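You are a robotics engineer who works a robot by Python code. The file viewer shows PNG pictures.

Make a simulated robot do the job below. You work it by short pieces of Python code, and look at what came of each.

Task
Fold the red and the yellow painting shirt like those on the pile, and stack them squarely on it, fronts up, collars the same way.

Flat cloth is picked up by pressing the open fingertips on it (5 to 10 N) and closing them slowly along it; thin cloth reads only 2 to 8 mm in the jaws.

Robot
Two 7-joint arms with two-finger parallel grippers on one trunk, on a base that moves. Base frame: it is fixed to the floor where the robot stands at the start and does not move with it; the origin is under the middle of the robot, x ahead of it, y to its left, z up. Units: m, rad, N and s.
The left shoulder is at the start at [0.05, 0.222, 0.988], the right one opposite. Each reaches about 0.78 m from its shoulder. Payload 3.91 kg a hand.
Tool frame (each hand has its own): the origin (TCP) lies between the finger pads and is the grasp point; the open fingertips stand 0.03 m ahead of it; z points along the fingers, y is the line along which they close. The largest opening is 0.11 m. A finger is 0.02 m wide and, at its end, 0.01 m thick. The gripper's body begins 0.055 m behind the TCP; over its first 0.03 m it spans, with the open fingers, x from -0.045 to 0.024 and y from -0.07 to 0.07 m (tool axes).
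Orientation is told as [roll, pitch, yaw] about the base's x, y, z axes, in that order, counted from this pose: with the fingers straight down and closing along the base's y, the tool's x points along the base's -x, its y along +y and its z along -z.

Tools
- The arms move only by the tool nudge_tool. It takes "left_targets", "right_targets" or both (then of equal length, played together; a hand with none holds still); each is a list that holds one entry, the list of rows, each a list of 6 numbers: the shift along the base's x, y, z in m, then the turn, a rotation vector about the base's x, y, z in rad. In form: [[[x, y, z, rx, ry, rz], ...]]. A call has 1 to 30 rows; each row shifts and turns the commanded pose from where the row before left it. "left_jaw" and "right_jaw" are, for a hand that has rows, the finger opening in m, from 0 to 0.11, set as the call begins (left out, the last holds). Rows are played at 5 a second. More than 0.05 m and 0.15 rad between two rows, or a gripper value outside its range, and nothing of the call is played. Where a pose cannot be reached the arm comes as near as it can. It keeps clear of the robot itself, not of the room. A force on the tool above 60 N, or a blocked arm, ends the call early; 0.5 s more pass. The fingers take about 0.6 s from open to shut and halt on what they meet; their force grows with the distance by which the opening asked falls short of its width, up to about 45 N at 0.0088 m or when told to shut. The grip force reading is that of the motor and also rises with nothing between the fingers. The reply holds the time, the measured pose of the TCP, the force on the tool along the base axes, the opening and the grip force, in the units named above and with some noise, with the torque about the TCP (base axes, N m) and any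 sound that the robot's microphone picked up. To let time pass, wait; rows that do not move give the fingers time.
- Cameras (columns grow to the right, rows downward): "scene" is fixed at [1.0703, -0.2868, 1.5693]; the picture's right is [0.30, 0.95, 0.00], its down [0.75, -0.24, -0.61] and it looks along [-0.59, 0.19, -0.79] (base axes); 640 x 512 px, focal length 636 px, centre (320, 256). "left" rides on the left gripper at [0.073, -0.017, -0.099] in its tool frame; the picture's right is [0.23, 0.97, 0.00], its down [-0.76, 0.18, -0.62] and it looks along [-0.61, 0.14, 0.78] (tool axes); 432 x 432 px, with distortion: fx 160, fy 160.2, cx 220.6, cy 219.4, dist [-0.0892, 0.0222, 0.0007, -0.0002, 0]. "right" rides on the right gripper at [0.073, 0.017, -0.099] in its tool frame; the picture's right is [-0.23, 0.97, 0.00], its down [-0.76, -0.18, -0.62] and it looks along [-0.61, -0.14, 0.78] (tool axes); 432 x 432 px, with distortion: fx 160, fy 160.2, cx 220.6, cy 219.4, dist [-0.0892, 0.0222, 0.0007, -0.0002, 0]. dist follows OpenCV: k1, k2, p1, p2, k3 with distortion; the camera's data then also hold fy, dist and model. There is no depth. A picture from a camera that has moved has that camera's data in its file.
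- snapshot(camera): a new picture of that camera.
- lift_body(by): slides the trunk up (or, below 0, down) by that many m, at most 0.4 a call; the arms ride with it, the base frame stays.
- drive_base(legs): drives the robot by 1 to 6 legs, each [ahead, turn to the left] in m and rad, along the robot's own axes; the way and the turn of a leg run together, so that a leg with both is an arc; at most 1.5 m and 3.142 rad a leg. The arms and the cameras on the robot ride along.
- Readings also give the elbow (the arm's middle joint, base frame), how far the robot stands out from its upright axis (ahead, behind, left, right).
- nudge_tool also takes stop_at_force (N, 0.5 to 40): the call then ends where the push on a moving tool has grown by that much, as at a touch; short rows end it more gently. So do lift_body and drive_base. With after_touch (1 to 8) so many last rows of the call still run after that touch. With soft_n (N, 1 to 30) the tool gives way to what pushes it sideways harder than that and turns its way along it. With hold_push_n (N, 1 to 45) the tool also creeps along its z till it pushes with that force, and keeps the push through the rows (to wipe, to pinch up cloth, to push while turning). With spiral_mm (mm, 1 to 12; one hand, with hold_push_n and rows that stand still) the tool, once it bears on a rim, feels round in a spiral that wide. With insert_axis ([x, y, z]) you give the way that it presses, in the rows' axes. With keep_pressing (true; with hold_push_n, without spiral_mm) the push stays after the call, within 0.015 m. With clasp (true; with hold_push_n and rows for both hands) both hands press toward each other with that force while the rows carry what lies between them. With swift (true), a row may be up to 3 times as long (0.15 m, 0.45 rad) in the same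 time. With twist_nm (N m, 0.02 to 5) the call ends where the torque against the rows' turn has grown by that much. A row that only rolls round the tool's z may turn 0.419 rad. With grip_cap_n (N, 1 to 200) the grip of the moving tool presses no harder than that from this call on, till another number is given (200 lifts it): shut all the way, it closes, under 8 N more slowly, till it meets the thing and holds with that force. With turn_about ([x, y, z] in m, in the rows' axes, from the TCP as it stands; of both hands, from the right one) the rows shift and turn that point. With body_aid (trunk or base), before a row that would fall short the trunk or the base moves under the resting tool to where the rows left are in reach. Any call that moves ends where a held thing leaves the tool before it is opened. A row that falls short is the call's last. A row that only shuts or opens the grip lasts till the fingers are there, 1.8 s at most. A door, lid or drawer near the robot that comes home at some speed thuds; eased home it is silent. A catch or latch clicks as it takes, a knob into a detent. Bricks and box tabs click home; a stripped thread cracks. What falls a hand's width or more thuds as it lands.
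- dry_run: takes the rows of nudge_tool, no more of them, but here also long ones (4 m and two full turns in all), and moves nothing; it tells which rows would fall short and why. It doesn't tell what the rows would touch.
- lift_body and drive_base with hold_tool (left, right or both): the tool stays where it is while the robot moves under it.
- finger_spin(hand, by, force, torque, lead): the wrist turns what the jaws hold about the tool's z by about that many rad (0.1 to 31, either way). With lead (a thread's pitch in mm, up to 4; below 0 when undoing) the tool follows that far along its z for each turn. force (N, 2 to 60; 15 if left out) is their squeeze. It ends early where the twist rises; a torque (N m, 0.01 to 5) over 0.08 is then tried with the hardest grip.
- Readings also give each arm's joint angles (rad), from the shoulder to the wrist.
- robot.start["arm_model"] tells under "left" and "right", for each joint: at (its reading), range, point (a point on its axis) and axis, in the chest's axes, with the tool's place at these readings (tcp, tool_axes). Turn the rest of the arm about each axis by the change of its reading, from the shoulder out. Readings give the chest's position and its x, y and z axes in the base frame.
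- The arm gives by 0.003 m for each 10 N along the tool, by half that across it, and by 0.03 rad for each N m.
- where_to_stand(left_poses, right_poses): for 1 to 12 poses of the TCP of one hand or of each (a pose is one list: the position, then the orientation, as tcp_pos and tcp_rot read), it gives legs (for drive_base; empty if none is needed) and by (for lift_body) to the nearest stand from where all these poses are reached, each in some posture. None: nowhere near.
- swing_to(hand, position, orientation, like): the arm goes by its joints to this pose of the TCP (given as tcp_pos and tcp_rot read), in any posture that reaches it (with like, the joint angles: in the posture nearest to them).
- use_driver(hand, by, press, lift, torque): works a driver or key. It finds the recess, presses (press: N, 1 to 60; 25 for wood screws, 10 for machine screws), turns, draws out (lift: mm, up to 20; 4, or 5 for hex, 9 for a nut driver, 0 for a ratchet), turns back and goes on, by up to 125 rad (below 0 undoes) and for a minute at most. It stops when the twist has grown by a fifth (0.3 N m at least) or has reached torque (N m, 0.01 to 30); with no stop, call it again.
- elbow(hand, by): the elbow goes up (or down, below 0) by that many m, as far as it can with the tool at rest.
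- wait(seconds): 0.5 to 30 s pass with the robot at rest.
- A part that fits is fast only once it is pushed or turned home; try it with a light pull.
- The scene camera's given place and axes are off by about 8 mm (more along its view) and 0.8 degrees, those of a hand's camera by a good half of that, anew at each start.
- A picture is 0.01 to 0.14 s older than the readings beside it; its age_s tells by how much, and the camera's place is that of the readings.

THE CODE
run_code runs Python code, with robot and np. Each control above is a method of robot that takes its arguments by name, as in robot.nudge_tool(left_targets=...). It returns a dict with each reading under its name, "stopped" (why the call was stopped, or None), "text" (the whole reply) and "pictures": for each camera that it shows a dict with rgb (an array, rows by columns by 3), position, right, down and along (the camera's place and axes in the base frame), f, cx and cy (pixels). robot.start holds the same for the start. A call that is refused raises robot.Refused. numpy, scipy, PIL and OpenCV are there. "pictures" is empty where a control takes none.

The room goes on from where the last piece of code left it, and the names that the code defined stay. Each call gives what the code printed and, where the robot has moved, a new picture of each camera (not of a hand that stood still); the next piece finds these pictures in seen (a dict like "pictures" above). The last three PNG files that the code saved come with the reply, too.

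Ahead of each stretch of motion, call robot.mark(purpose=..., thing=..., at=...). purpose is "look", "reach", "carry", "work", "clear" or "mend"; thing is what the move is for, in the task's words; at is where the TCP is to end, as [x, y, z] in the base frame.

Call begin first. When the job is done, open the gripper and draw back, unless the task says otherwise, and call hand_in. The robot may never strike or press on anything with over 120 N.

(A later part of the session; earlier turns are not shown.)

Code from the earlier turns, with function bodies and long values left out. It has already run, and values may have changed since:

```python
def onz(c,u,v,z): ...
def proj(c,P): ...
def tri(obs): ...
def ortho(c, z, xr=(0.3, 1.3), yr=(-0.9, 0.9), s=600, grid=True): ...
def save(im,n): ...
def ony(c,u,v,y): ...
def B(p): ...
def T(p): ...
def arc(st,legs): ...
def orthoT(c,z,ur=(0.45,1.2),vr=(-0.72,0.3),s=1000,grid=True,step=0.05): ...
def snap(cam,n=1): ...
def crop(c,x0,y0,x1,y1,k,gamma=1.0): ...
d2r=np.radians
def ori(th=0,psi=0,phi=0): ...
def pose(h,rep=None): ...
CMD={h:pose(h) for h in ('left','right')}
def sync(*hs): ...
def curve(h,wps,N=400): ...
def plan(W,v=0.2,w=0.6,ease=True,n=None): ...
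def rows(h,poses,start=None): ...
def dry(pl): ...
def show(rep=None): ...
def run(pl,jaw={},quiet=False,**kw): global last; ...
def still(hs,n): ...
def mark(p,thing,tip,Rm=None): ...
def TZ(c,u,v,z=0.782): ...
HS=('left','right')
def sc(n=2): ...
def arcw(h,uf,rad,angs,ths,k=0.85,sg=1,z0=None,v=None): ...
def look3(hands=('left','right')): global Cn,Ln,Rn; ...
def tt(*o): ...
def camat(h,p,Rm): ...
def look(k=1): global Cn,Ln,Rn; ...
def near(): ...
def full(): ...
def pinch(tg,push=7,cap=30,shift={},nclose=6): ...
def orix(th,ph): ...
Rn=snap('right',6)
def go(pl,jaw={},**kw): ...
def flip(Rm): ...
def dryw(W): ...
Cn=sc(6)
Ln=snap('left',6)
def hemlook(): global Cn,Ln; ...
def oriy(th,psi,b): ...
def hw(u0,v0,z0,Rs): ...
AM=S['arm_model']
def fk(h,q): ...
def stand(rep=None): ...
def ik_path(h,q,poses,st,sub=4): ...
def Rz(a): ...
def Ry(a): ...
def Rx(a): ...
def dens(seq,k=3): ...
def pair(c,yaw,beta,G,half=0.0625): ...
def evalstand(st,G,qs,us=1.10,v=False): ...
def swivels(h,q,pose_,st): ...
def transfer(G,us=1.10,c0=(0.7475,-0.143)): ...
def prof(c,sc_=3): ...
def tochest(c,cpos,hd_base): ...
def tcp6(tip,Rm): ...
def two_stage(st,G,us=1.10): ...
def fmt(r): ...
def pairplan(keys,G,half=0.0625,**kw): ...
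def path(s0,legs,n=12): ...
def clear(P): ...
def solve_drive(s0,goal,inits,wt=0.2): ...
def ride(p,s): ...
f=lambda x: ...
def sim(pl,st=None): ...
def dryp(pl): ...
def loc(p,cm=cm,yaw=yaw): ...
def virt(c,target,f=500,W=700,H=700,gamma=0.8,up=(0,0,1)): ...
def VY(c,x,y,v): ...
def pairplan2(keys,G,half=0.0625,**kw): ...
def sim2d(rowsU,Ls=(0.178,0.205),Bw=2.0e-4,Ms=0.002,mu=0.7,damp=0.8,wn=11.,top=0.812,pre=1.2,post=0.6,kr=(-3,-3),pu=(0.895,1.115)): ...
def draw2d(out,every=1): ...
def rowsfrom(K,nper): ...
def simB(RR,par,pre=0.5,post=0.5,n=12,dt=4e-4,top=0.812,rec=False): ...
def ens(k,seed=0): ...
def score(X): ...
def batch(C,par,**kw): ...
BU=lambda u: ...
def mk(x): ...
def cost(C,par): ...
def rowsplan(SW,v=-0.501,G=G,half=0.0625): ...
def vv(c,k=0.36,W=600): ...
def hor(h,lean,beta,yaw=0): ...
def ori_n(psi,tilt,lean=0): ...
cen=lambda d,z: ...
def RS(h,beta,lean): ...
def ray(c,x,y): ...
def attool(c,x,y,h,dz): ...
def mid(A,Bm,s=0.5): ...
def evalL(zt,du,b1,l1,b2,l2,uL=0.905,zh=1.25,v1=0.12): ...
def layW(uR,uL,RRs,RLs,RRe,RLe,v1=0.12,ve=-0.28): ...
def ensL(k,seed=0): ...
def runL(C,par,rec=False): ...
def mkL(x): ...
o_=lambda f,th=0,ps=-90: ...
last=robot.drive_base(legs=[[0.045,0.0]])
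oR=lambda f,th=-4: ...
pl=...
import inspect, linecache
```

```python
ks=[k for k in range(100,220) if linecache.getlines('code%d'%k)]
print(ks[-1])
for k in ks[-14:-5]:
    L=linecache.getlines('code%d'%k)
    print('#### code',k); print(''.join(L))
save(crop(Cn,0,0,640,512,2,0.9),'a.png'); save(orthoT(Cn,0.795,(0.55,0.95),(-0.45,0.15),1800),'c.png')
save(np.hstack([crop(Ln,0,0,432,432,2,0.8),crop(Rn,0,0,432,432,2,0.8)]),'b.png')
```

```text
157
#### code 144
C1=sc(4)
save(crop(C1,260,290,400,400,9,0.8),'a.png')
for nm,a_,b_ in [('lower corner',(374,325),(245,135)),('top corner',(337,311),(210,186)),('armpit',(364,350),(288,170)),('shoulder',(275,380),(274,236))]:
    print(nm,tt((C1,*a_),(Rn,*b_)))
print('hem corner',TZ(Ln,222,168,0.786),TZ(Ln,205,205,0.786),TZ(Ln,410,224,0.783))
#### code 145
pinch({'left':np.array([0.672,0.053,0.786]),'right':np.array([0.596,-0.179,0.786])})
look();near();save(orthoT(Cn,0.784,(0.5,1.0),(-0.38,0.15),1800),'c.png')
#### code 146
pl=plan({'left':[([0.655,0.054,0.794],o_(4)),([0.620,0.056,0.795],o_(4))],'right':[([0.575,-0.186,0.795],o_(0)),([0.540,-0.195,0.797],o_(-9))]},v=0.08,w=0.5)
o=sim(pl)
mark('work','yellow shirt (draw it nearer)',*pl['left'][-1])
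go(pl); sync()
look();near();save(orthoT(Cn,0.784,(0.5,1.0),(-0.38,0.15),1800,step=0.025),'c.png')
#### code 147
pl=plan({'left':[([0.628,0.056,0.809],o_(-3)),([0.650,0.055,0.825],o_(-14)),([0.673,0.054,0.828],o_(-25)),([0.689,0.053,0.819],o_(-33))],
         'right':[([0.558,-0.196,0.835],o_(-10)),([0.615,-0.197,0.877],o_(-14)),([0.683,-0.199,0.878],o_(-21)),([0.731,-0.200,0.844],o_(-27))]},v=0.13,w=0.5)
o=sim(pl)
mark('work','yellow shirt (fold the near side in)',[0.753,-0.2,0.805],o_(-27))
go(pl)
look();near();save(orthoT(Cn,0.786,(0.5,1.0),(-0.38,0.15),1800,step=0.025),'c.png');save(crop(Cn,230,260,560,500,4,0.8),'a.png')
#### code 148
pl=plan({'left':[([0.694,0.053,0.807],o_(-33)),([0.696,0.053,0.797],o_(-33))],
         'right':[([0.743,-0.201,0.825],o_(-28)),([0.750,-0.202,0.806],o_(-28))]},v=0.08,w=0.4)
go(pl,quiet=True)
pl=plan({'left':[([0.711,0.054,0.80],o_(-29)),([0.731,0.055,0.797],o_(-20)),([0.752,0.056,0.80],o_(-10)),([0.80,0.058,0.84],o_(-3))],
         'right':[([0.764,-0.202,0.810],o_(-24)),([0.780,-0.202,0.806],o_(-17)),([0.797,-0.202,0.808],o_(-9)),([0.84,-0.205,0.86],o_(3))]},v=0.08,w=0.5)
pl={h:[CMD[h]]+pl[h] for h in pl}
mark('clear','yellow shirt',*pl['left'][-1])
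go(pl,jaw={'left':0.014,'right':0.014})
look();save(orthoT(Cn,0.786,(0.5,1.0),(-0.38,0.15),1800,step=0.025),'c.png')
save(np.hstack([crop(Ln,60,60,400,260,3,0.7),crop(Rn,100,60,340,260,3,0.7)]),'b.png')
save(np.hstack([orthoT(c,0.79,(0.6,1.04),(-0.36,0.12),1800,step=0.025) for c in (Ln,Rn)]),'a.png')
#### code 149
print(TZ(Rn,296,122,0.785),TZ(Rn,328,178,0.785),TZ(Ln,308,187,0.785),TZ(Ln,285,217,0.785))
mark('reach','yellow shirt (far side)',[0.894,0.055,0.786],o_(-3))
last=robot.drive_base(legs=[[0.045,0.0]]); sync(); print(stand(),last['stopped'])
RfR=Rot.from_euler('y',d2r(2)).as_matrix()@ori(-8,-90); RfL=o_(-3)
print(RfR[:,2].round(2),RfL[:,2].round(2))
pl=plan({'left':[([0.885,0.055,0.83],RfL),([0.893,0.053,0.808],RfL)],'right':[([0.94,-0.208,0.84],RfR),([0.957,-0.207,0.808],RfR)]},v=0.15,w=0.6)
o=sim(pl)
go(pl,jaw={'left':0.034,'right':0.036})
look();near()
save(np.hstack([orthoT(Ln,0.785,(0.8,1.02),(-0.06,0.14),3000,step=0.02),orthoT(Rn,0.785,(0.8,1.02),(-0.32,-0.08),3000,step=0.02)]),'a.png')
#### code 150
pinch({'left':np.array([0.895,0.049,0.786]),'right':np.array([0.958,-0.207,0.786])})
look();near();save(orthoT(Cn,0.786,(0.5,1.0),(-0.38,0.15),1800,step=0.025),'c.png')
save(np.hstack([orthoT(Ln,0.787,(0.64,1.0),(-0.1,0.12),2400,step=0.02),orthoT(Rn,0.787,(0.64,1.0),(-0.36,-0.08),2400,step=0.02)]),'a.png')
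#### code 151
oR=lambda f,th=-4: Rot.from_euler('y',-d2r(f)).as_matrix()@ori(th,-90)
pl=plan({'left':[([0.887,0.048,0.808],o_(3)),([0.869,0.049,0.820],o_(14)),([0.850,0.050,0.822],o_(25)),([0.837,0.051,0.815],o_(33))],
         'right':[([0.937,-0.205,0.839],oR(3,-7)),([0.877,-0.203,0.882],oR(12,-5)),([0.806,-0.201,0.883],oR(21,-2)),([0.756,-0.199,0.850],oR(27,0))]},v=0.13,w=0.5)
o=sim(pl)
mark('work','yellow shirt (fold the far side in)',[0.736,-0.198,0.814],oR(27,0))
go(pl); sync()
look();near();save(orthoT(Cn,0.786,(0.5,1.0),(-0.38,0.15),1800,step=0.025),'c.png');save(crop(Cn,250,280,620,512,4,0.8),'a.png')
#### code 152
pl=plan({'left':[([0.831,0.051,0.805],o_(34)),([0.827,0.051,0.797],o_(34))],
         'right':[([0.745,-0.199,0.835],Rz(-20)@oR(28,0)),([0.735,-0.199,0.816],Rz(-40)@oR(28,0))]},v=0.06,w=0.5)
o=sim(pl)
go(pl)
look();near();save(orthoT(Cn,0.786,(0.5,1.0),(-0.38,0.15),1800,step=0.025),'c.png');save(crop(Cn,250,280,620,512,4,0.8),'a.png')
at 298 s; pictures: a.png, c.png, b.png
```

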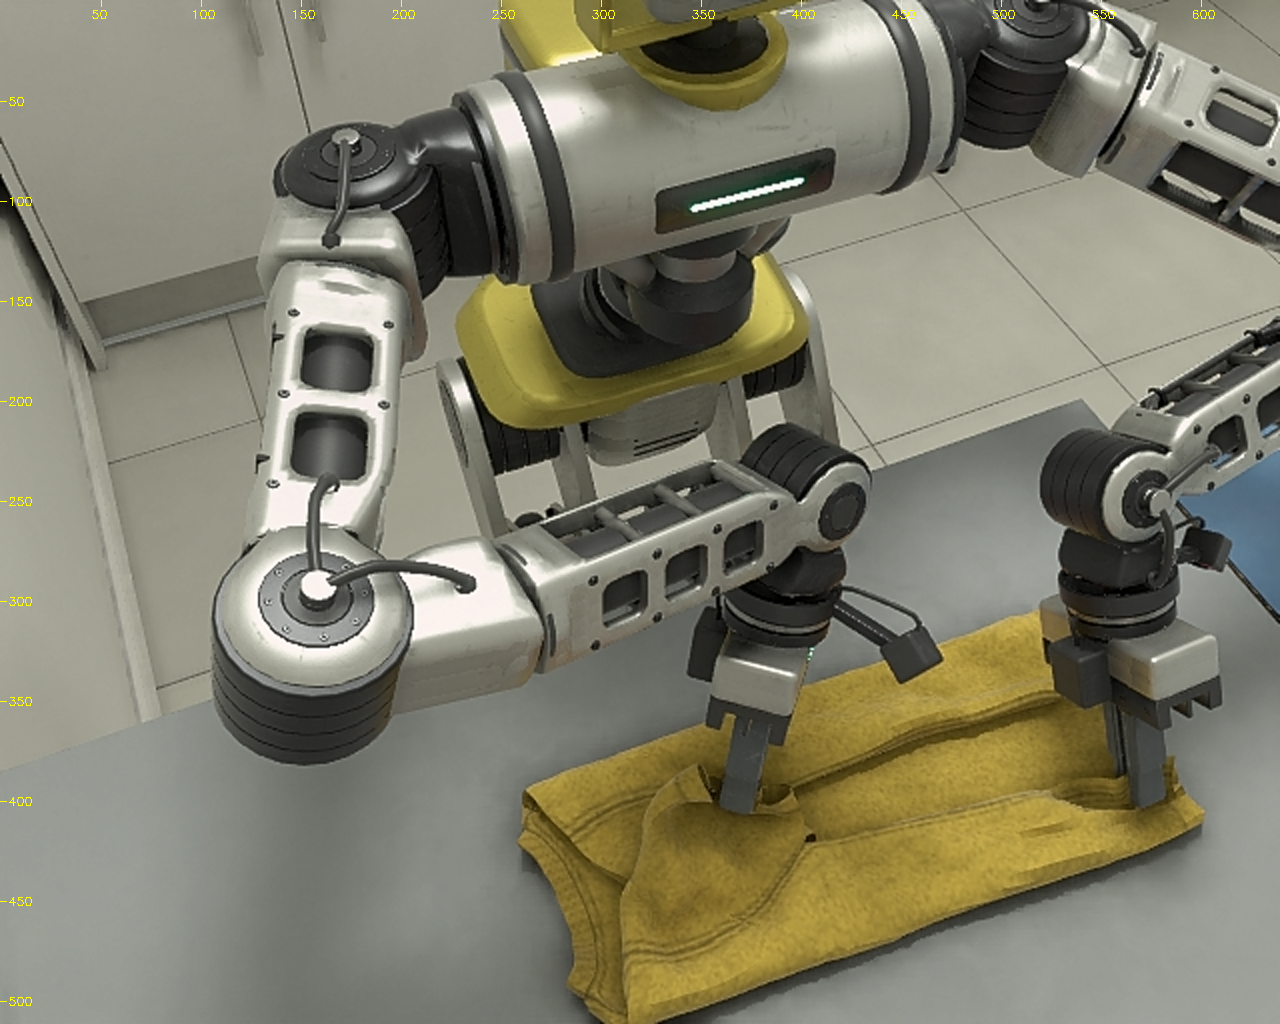

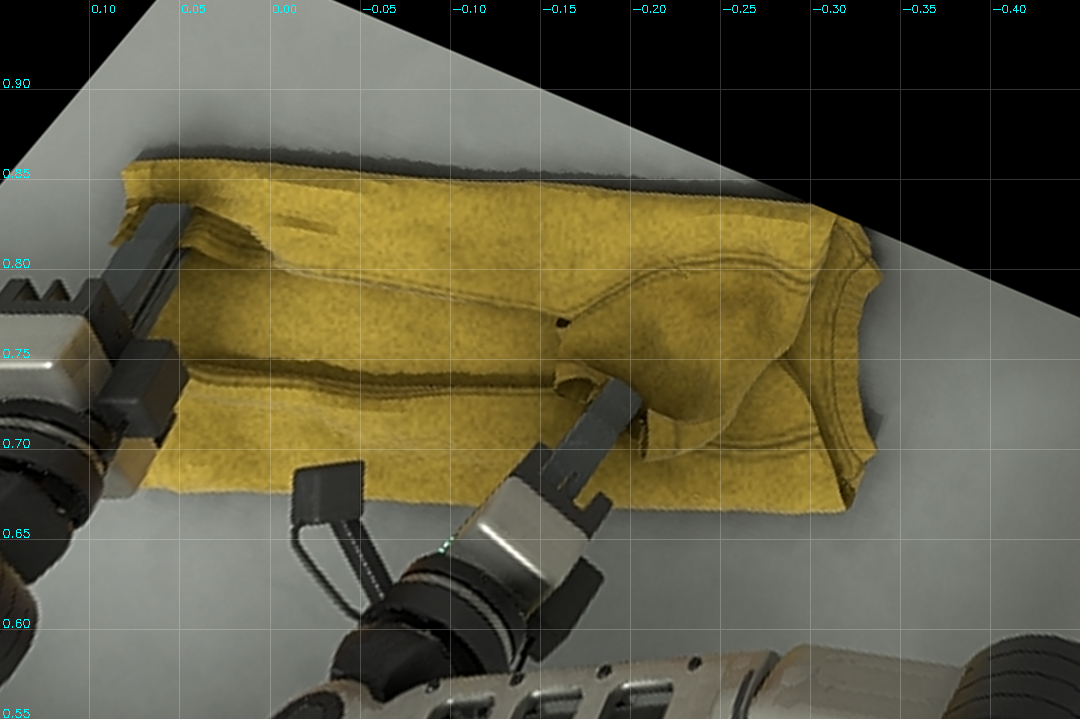

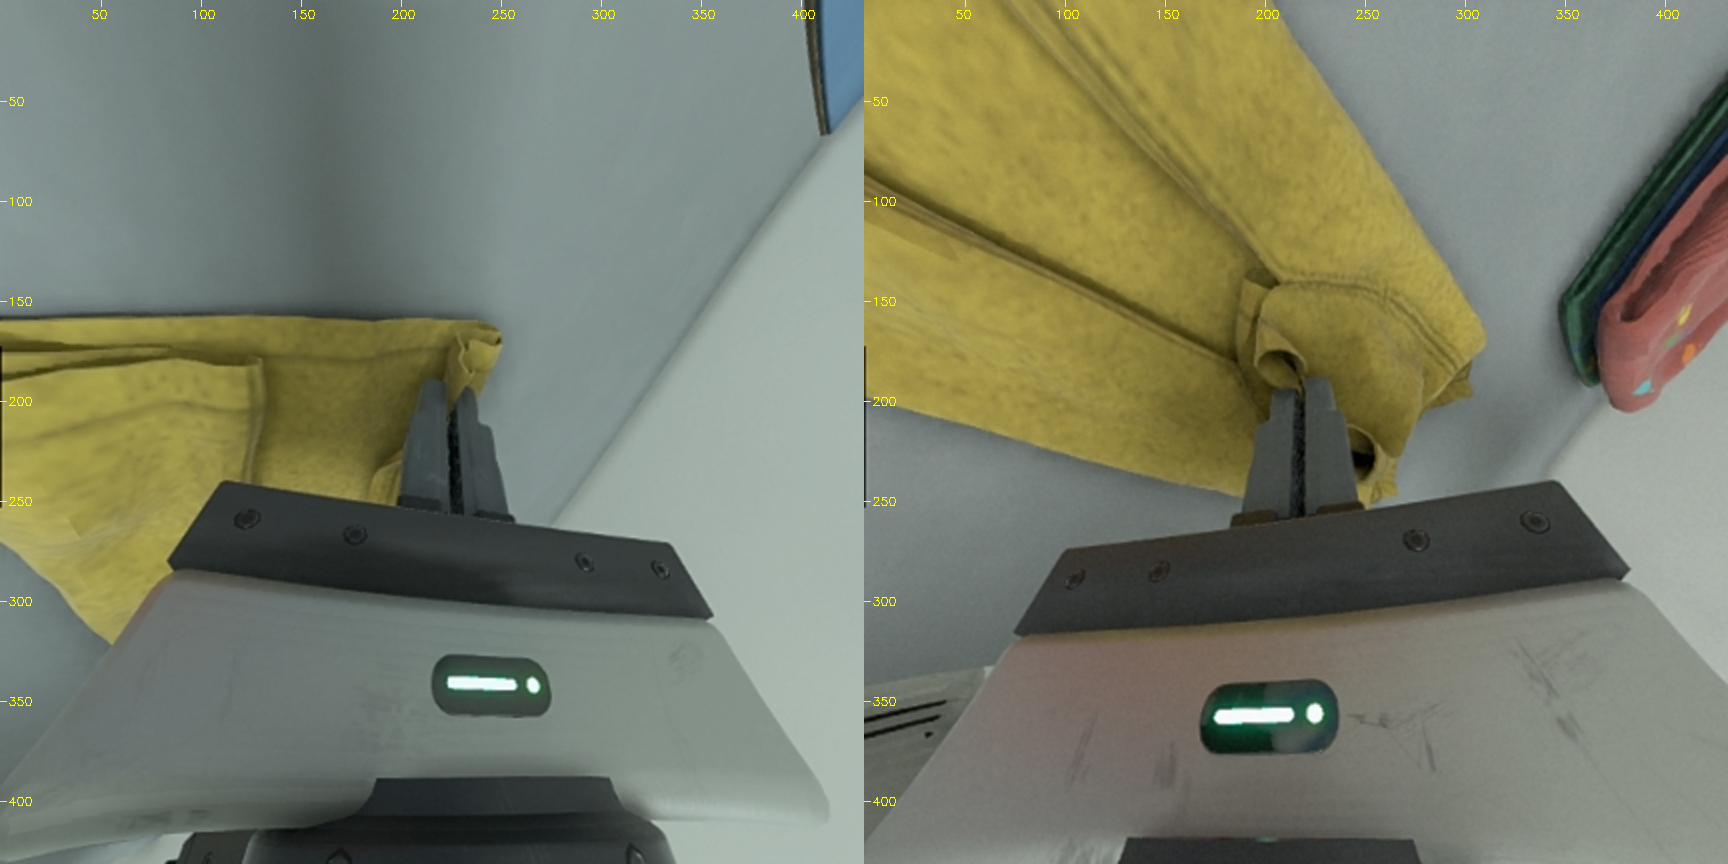

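```python
pl=plan({'left':[([0.811,0.051,0.800],o_(29)),([0.792,0.051,0.798],o_(20)),([0.772,0.052,0.801],o_(10)),([0.755,0.062,0.84],o_(3))],
         'right':[([0.723,-0.191,0.818],Rz(-40)@oR(23,0)),([0.709,-0.181,0.815],Rz(-40)@oR(16,0)),([0.696,-0.172,0.818],Rz(-40)@oR(8,0)),([0.70,-0.15,0.865],Rz(-48)@oR(0,0))]},v=0.08,w=0.5)
pl={h:[CMD[h]]+pl[h] for h in pl}
o=sim(pl)
mark('clear','yellow shirt',*pl['left'][-1])
go(pl,jaw={'left':0.014,'right':0.014})
look();save(orthoT(Cn,0.79,(0.55,0.95),(-0.42,0.15),1900,step=0.025),'c.png')
save(np.hstack([crop(Ln,60,60,360,260,3,0.7),crop(Rn,80,60,340,260,3,0.7)]),'b.png');save(crop(Cn,250,280,620,512,4,0.8),'a.png')
```

```text
left max err 0.0003 elbow v min 0.328 z min 1.02 q end [ 1.45  0.82 -1.5   2.1   1.44 -1.58 -0.27]
right max err 0.0003 elbow v min -0.44 z min 1.063 q end [ 1.57  0.49 -1.54  2.1  -1.56  1.59  0.85]
left tip [0.7545 0.0618 0.8402] err [-0.5 -0.2  0.2] rot err 0.002 F [ 1.7  1.8 -0.1] gap 0.0135 grip 0.1 elb [0.648 0.334 1.055] q [ 1.46  0.82 -1.51  2.1   1.44 -1.58 -0.27]
right tip [ 0.6994 -0.1501  0.8657] err [-0.6 -0.1  0.7] rot err 0.006 F [-0.5  0.1 -3.2] gap 0.0138 grip 0.1 elb [ 0.684 -0.438  1.076] q [ 1.56  0.49 -1.53  2.1  -1.56  1.61  0.86]
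t 300.3 chest [ 0.371 -0.085  1.078] stopped: None ["left joints allow a turn about the tool's z of: [2.618, -3.316]", "right joints allow a turn about the tool's z of: [2.094, -3.84]", 'stops so far: 1']
at 300 s; pictures: scene, right, left, c.png, b.png, a.png
```

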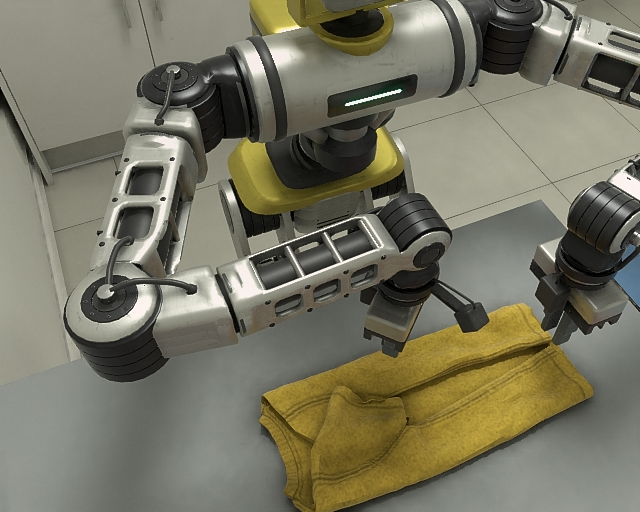

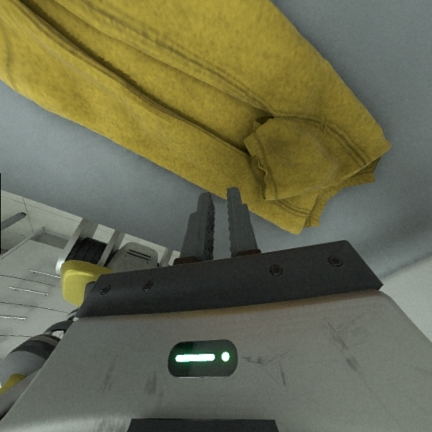

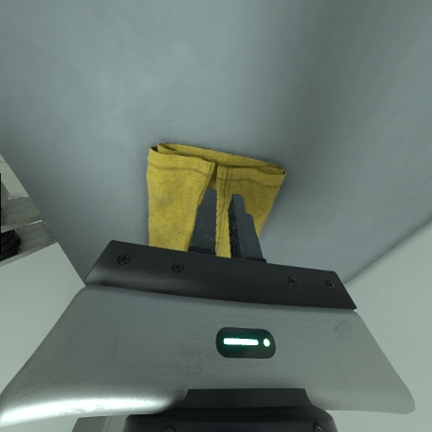

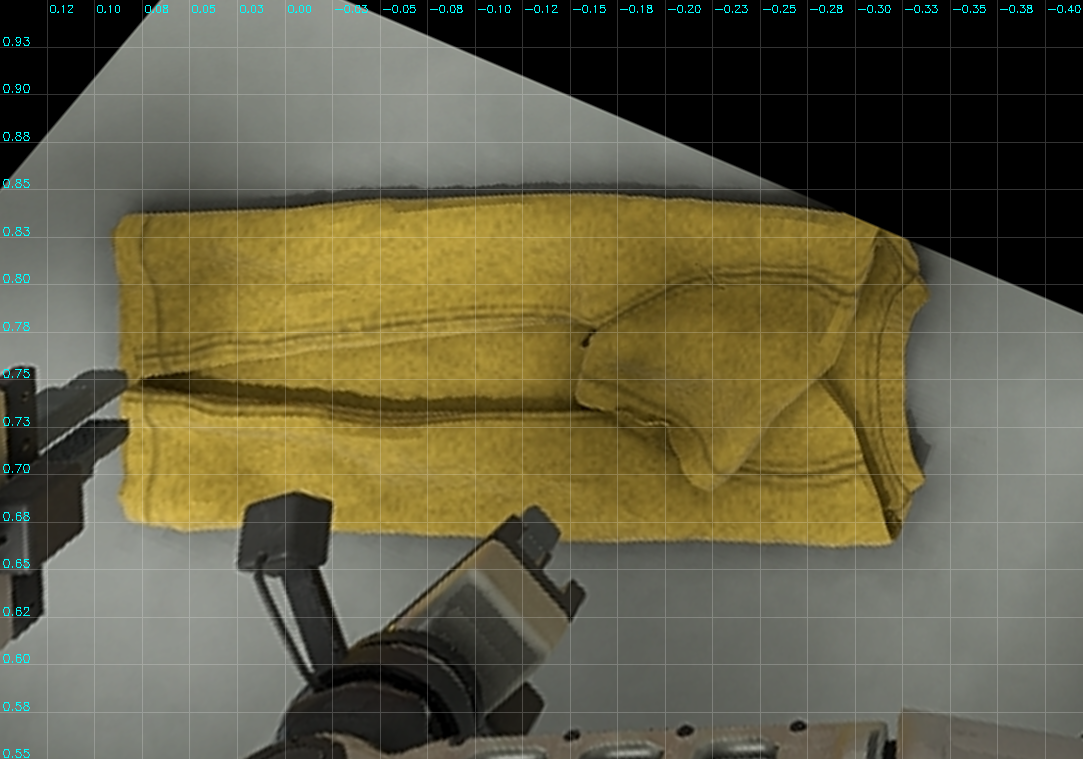

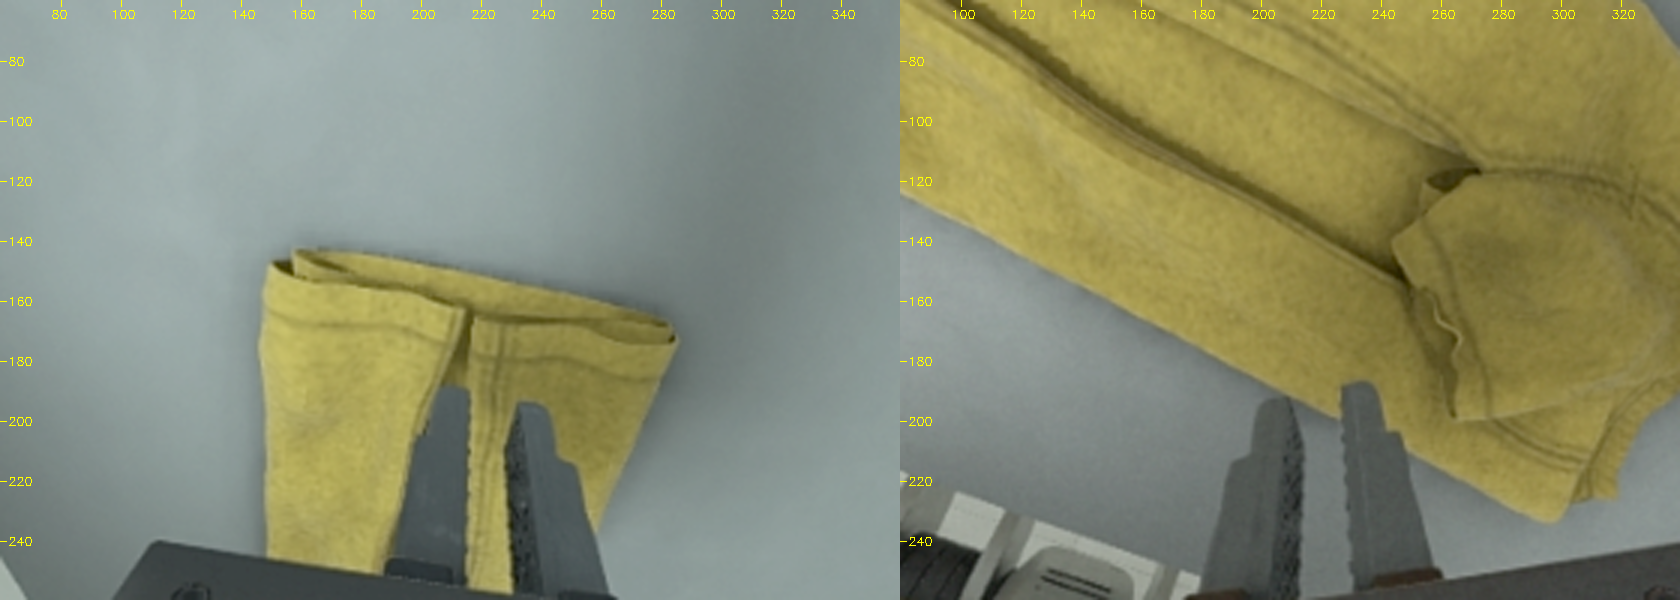

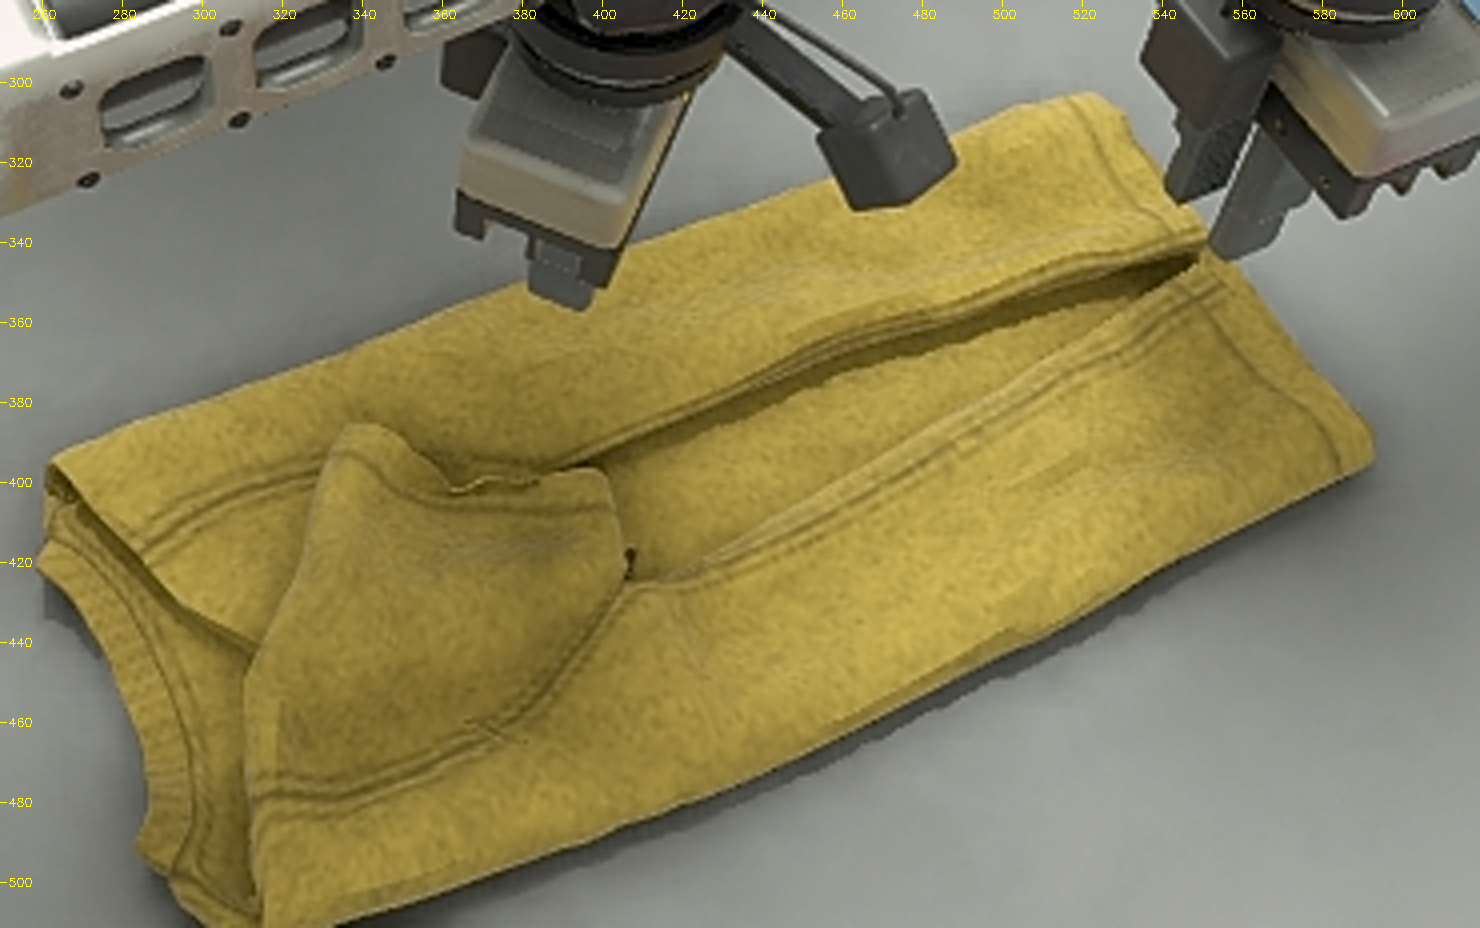

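```python
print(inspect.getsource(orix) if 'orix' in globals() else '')
save(orthoT(Ln,0.787,(0.64,0.88),(-0.02,0.14),3500,step=0.02),'a.png')
print('hem near',TZ(Ln,159,142,0.783),TZ(Ln,149,148,0.79),'hem far',TZ(Ln,284,170,0.786),'mid',TZ(Ln,220,152,0.783),TZ(Ln,215,163,0.79))
print('collar',TZ(Cn,259,420,0.784),TZ(Cn,283,491,0.784),TZ(Rn,317,225,0.784),'shoulder',TZ(Cn,262,396,0.79),TZ(Rn,297,233,0.786))
for uL,uR,thL,thR in [(0.699,0.815,21,6),(0.699,0.815,25,10)]:
    v0=0.072; vm=v0-0.177; ve=v0-0.354
    W={'left':[([0.72,0.085,0.85],ori(10,-42)),([uL,v0,0.808],orix(thL,-3)),([uL,v0,0.785],orix(thL,-3)),([uL,v0-0.055,0.90],orix(thL,3)),([uL-0.003,vm,0.94],orix(thL,8)),([uL-0.005,ve+0.055,0.90],orix(thL,0)),([uL-0.007,ve,0.81],orix(thL,-8)),([uL-0.007,ve-0.05,0.81],orix(thL,-18))],
       'right':[([0.80,-0.06,0.87],ori(0,-160)),([uR,v0,0.808],flip(orix(thR,-3))),([uR,v0,0.785],flip(orix(thR,-3))),([uR,v0-0.055,0.90],flip(orix(thR,8))),([uR-0.003,vm,0.94],flip(orix(thR,18))),([uR-0.005,ve+0.055,0.90],flip(orix(thR,22))),([uR-0.007,ve,0.81],flip(orix(thR,25))),([uR-0.007,ve-0.05,0.81],flip(orix(thR,10)))]}
    pl=plan(W,v=0.2,w=0.7); o=sim(pl); print(dryp(pl)[:400])
```

```text
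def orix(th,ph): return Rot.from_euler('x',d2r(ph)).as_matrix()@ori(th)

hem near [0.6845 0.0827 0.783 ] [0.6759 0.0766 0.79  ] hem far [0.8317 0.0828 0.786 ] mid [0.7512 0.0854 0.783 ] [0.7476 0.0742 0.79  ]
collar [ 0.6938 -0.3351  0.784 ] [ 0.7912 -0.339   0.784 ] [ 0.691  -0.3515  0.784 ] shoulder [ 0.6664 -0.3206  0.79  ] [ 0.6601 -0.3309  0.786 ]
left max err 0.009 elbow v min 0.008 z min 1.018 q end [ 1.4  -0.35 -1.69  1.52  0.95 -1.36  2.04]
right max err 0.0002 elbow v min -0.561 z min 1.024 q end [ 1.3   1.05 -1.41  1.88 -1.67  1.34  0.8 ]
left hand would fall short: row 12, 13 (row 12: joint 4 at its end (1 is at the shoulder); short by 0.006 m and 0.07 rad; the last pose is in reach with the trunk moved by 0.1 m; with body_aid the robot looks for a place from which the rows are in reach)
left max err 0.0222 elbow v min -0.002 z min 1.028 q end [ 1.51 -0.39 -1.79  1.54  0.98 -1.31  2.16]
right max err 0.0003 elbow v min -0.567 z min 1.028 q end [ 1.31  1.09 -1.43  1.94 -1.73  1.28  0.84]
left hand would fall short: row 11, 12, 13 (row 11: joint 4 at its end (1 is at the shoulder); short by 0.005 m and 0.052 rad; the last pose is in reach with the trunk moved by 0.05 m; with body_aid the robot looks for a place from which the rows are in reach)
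at 300 s; pictures: scene, a.png
```

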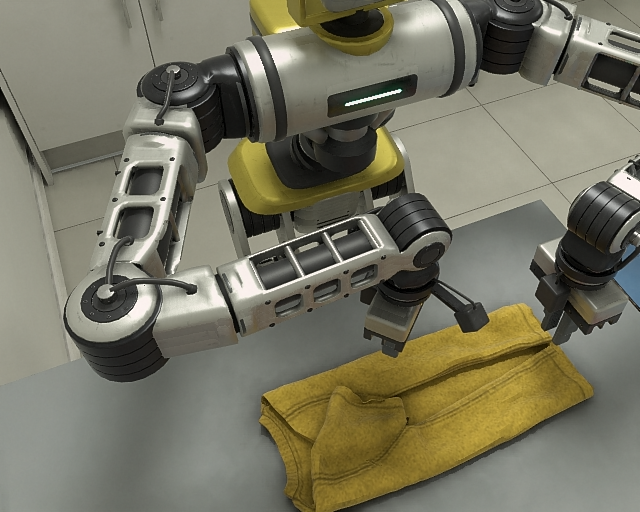

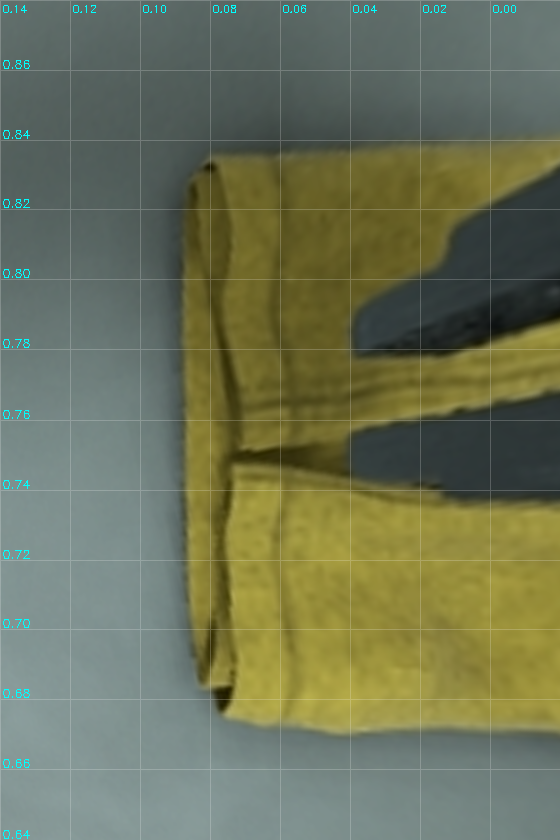

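```python
print(np.array(AM['left']['range']).round(2).tolist())
c,hd=stand()
def foldW(uL,uR,thL,thR,bl,br,v0=0.070,rad=0.177,du=-0.006,ze=0.812):
    A=[20,45,70,95,120,145,162]
    def hw(u0,Rs): return [([u0+du*(1-np.cos(d2r(a)))/2,v0-rad+rad*np.cos(d2r(a)),0.7905+0.145*np.sin(d2r(a))],Rm) for a,Rm in zip(A,Rs)]
    W={'left':hw(uL,[orix(thL,f) for f in bl[:7]]),'right':hw(uR,[flip(orix(thR,f)) for f in br[:7]])}
    ve=v0-2*rad
    for k,(dv,z) in enumerate(((0,ze),(-0.023,ze-0.003),(-0.05,ze-0.006))):
        W['left'].append(([uL+du,ve+dv,z],orix(thL,bl[7+k])));W['right'].append(([uR+du,ve+dv,z],flip(orix(thR,br[7+k]))))
    return W
for thL,thR in ((21,6),(16,1),(12,-3)):
  for bl in ((0,4,8,10,7,2,-2,-6,-13,-22),(0,3,5,4,-1,-7,-10,-11,-17,-24)):
    for dz,dh,du_ in ((0,0,0),(0,-3,0),(0,0,-0.04),(0.05,0,0),(-0.05,0,0)):
        W=foldW(0.699,0.815,thL,thR,bl,(-1,4,11,18,23,26,27,25,13,0))
        pre={'left':[([0.699,0.07,0.81],orix(thL,-3)),([0.699,0.07,0.785],orix(thL,-3))],'right':[([0.80,-0.06,0.87],ori(0,-160)),([0.815,0.07,0.785],flip(orix(thR,-3)))]}
        r=[]
        for h in HS:
            oo=ik_path(h,last[h+'_joint angles'],dens([CMD[h]]+pre[h]+W[h]),(c+[du_,0,dz],hd+dh))
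            r+=[round(float(max(x[2] for x in oo)),4),int(np.argmax([x[2] for x in oo]))//3]
        print(thL,bl[7],dz,dh,du_,r,round(float(min(x[1][1] for x in oo)),3))
```

```text
[[-1.15, 2.97], [-0.4, 2.57], [-2.57, 2.57], [0.03, 2.51], [-2.86, 2.86], [-2.01, 2.01], [-3.0, 3.0]]
21 -6 0 0 0 [0.0102, 1, 0.0003, 0] -0.561
21 -6 0 -3 0 [0.0177, 3, 0.0315, 2] -0.554
21 -6 0 0 -0.04 [0.0003, 11, 0.0373, 2] -0.541
21 -6 0.05 0 0 [0.0002, 1, 0.0032, 2] -0.552
21 -6 -0.05 0 0 [0.0157, 1, 0.0003, 0] -0.563
21 -11 0 0 0 [0.0102, 1, 0.0003, 0] -0.561
21 -11 0 -3 0 [0.0177, 3, 0.0315, 2] -0.554
21 -11 0 0 -0.04 [0.0002, 12, 0.0373, 2] -0.541
21 -11 0.05 0 0 [0.0002, 12, 0.0032, 2] -0.552
21 -11 -0.05 0 0 [0.0157, 1, 0.0003, 0] -0.563
16 -6 0 0 0 [0.0003, 8, 0.0111, 2] -0.553
16 -6 0 -3 0 [0.0064, 3, 0.0541, 2] -0.547
16 -6 0 0 -0.04 [0.0003, 9, 0.0476, 2] -0.526
16 -6 0.05 0 0 [0.0003, 11, 0.0089, 2] -0.546
16 -6 -0.05 0 0 [0.0002, 10, 0.0032, 2] -0.552
16 -11 0 0 0 [0.0002, 12, 0.0111, 2] -0.553
16 -11 0 -3 0 [0.0064, 3, 0.0541, 2] -0.547
16 -11 0 0 -0.04 [0.0002, 12, 0.0476, 2] -0.526
16 -11 0.05 0 0 [0.0002, 12, 0.0089, 2] -0.546
16 -11 -0.05 0 0 [0.0002, 12, 0.0032, 2] -0.552
12 -6 0 0 0 [0.0003, 8, 0.0206, 2] -0.533
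12 -6 0 -3 0 [0.0003, 8, 0.0515, 2] -0.537
12 -6 0 0 -0.04 [0.0003, 9, 0.0313, 2] -0.521
12 -6 0.05 0 0 [0.0003, 8, 0.0241, 2] -0.54
12 -6 -0.05 0 0 [0.0002, 10, 0.0082, 2] -0.546
12 -11 0 0 0 [0.0002, 12, 0.0206, 2] -0.533
12 -11 0 -3 0 [0.0002, 12, 0.0515, 2] -0.537
12 -11 0 0 -0.04 [0.0002, 12, 0.0313, 2] -0.521
12 -11 0.05 0 0 [0.0002, 1, 0.0241, 2] -0.54
12 -11 -0.05 0 0 [0.0002, 12, 0.0082, 2] -0.546
at 300 s; pictures: none, as the robot has not moved
```

```python
for uL,uR,thL,thR in [(0.699,0.817,17,6),(0.699,0.817,18,7),(0.70,0.817,17,7),(0.70,0.817,16,6)]:
    v0=0.070
    W={'left':[([0.725,0.085,0.845],ori(9,-42)),([uL,v0,0.808],orix(thL,-3)),([uL,v0,0.785],orix(thL,-3))],
       'right':[([0.79,-0.04,0.865],ori(0,-160)),([uR,v0,0.808],flip(orix(thR,-3))),([uR,v0,0.785],flip(orix(thR,-3)))]}
    F=foldW(uL,uR,thL,thR,(0,4,8,10,7,2,-2,-6,-13,-22),(-1,4,11,18,23,26,27,25,13,0))
    pl=plan({h:W[h]+F[h] for h in HS},v=0.2,w=0.7); o=sim(pl); print(uL,uR,thL,thR,len(pl['left']),dryp(pl)[:400])
```

```text
left max err 0.0002 elbow v min 0.014 z min 1.009 q end [ 1.33 -0.29 -1.65  1.55  0.93 -1.3   1.98]
right max err 0.0003 elbow v min -0.56 z min 1.023 q end [ 1.34  0.96 -1.46  1.88 -1.8   1.47  0.9 ]
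0.699 0.817 17 6 29 every row is in reach
left max err 0.0002 elbow v min 0.014 z min 1.008 q end [ 1.32 -0.29 -1.65  1.55  0.9  -1.31  2.  ]
right max err 0.0003 elbow v min -0.562 z min 1.024 q end [ 1.34  0.97 -1.46  1.9  -1.82  1.46  0.91]
0.699 0.817 18 7 29 every row is in reach
left max err 0.0002 elbow v min 0.015 z min 1.009 q end [ 1.33 -0.29 -1.64  1.54  0.93 -1.3   1.98]
right max err 0.0003 elbow v min -0.562 z min 1.024 q end [ 1.34  0.97 -1.46  1.9  -1.82  1.46  0.91]
0.7 0.817 17 7 29 every row is in reach
left max err 0.0002 elbow v min 0.015 z min 1.009 q end [ 1.33 -0.28 -1.64  1.54  0.95 -1.29  1.97]
right max err 0.0003 elbow v min -0.56 z min 1.023 q end [ 1.34  0.96 -1.46  1.88 -1.8   1.47  0.9 ]
0.7 0.817 16 6 29 every row is in reach
at 300 s; pictures: scene
```

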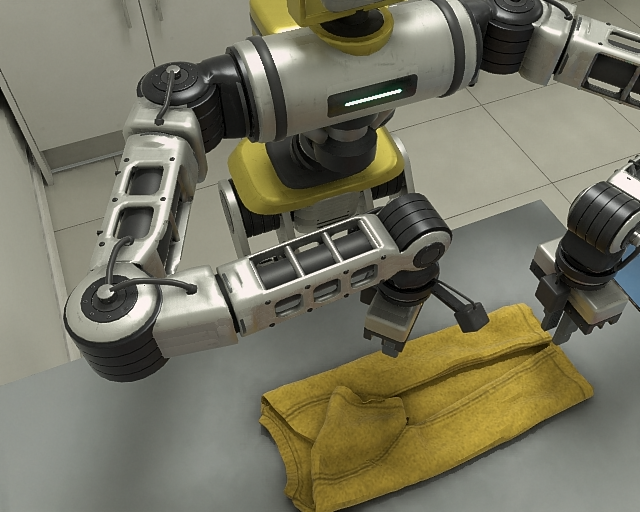

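```python
thL,thR=18,7
pl=plan({'left':[([0.722,0.082,0.843],ori(9,-42)),([0.699,0.071,0.810],orix(thL,-3))],
         'right':[([0.79,-0.04,0.865],ori(0,-160)),([0.817,0.071,0.810],flip(orix(thR,-3)))]},v=0.2,w=0.72)
o=sim(pl)
mark('reach','yellow painting shirt (hem)',[0.699,0.07,0.786],orix(thL,-3))
go(pl,jaw={'left':0.042,'right':0.042})
look();near()
save(np.hstack([orthoT(c,0.785,(0.62,0.90),(-0.02,0.14),2500,step=0.02) for c in (Ln,Rn)]),'a.png')
```

```text
left max err 0.0002 elbow v min 0.339 z min 1.02 q end [ 1.24  0.99 -1.52  2.51  0.97 -1.53  1.55]
right max err 0.0002 elbow v min -0.429 z min 1.055 q end [ 1.49 -0.38 -1.66  0.91 -1.73  1.49  1.28]
left tip [0.699  0.0708 0.8098] err [ 0.  -0.2 -0.2] rot err 0.004 F [0.7 1.3 1. ] gap 0.0416 grip 0.0 elb [0.602 0.369 1.018] q [ 1.22  0.98 -1.5   2.51  0.96 -1.53  1.55]
right tip [0.8164 0.0706 0.8104] err [-0.6 -0.4  0.4] rot err 0.008 F [ 0.1 -0.5 -1. ] gap 0.0419 grip 0.0 elb [ 0.686 -0.185  1.055] q [ 1.49 -0.39 -1.66  0.9  -1.73  1.5   1.28]
t 303.4 chest [ 0.371 -0.085  1.079] stopped: None ["left joints allow a turn about the tool's z of: [4.887, -1.571]", "right joints allow a turn about the tool's z of: [1.745, -4.189]", 'stops so far: 1']
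at 303 s; pictures: scene, right, left, b.png, a.png
```

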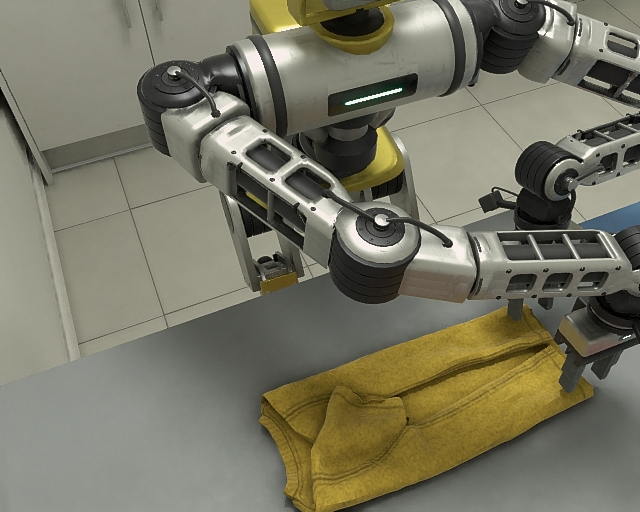

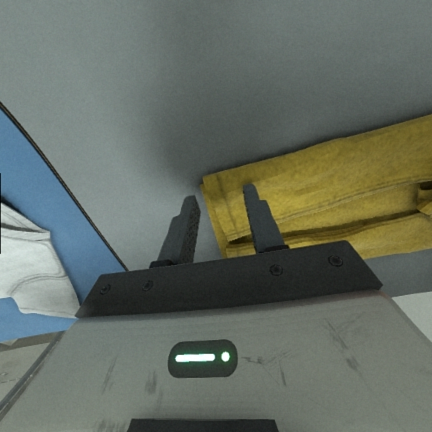

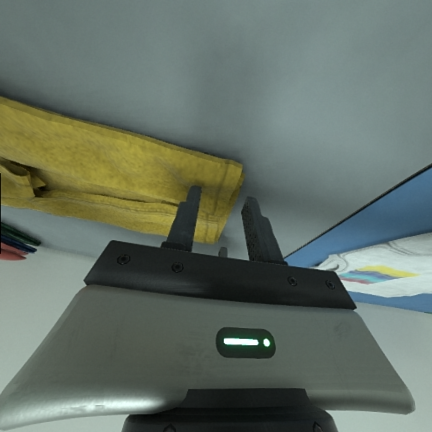

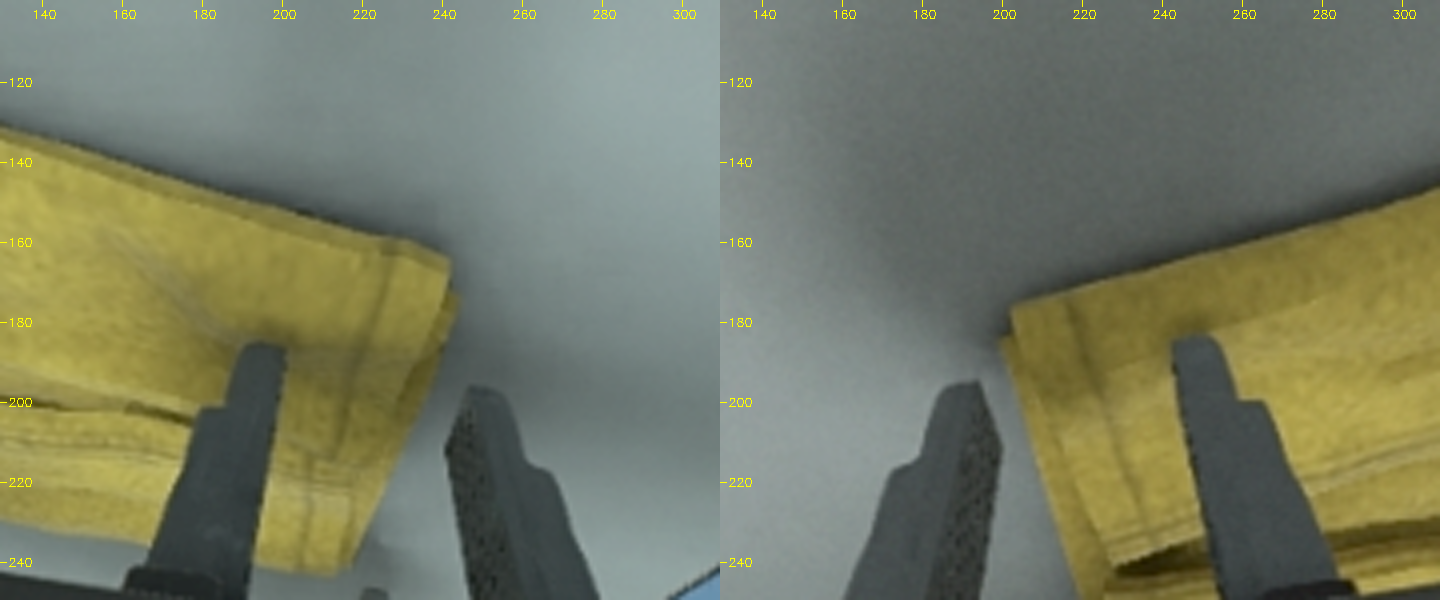

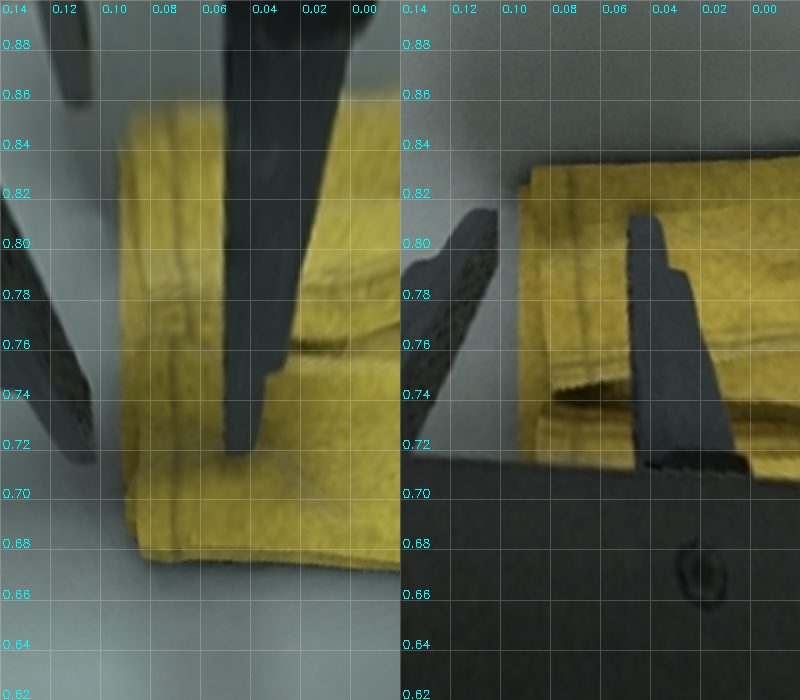

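```python
pinch({'left':np.array([0.699,0.0755,0.790]),'right':np.array([0.8155,0.076,0.788])})
look();near();save(orthoT(Cn,0.787,(0.55,0.95),(-0.42,0.15),1900,step=0.025),'c.png')
print('collar',TZ(Cn,259,420,0.784))
```

```text
left tip [0.7006 0.0747 0.7856] err [ 1.6 -0.8 -4.4] rot err 0.006 F [0.2 2.7 5.8] gap 0.0416 grip 0.0 elb [0.594 0.371 1.008] q [ 1.15  1.   -1.54  2.48  0.86 -1.48  1.52]
right tip [0.8155 0.0753 0.7827] err [-0.  -0.7 -5.3] rot err 0.005 F [-1.2  1.1  6.3] gap 0.0419 grip 0.2 elb [ 0.679 -0.175  1.04 ] q [ 1.43 -0.42 -1.7   0.84 -1.75  1.45  1.26]
t 305.3 chest [ 0.37  -0.085  1.08 ] stopped: None ["left joints allow a turn about the tool's z of: [4.887, -1.571]", "right joints allow a turn about the tool's z of: [1.745, -4.189]", 'stops so far: 1']
left tip [0.7017 0.0741 0.7862] err [ 1.1 -0.6  0.5] rot err 0.009 F [ 0.5  1.5 11.2] gap 0.0044 grip 28.5 elb [0.592 0.372 1.008] q [ 1.15  1.01 -1.54  2.48  0.87 -1.46  1.51]
right tip [0.8159 0.075  0.7837] err [ 0.4 -0.4  1. ] rot err 0.003 F [0.7 0.1 6.2] gap 0.0036 grip 27.7 elb [ 0.68  -0.176  1.041] q [ 1.43 -0.42 -1.7   0.84 -1.75  1.45  1.26]
t 308.1 chest [ 0.37  -0.086  1.079] stopped: None ["left joints allow a turn about the tool's z of: [4.887, -2.094]", "right joints allow a turn about the tool's z of: [1.745, -4.189]", 'stops so far: 1']
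collar [ 0.6938 -0.3351  0.784 ]
at 308 s; pictures: scene, right, left, b.png, c.png
```

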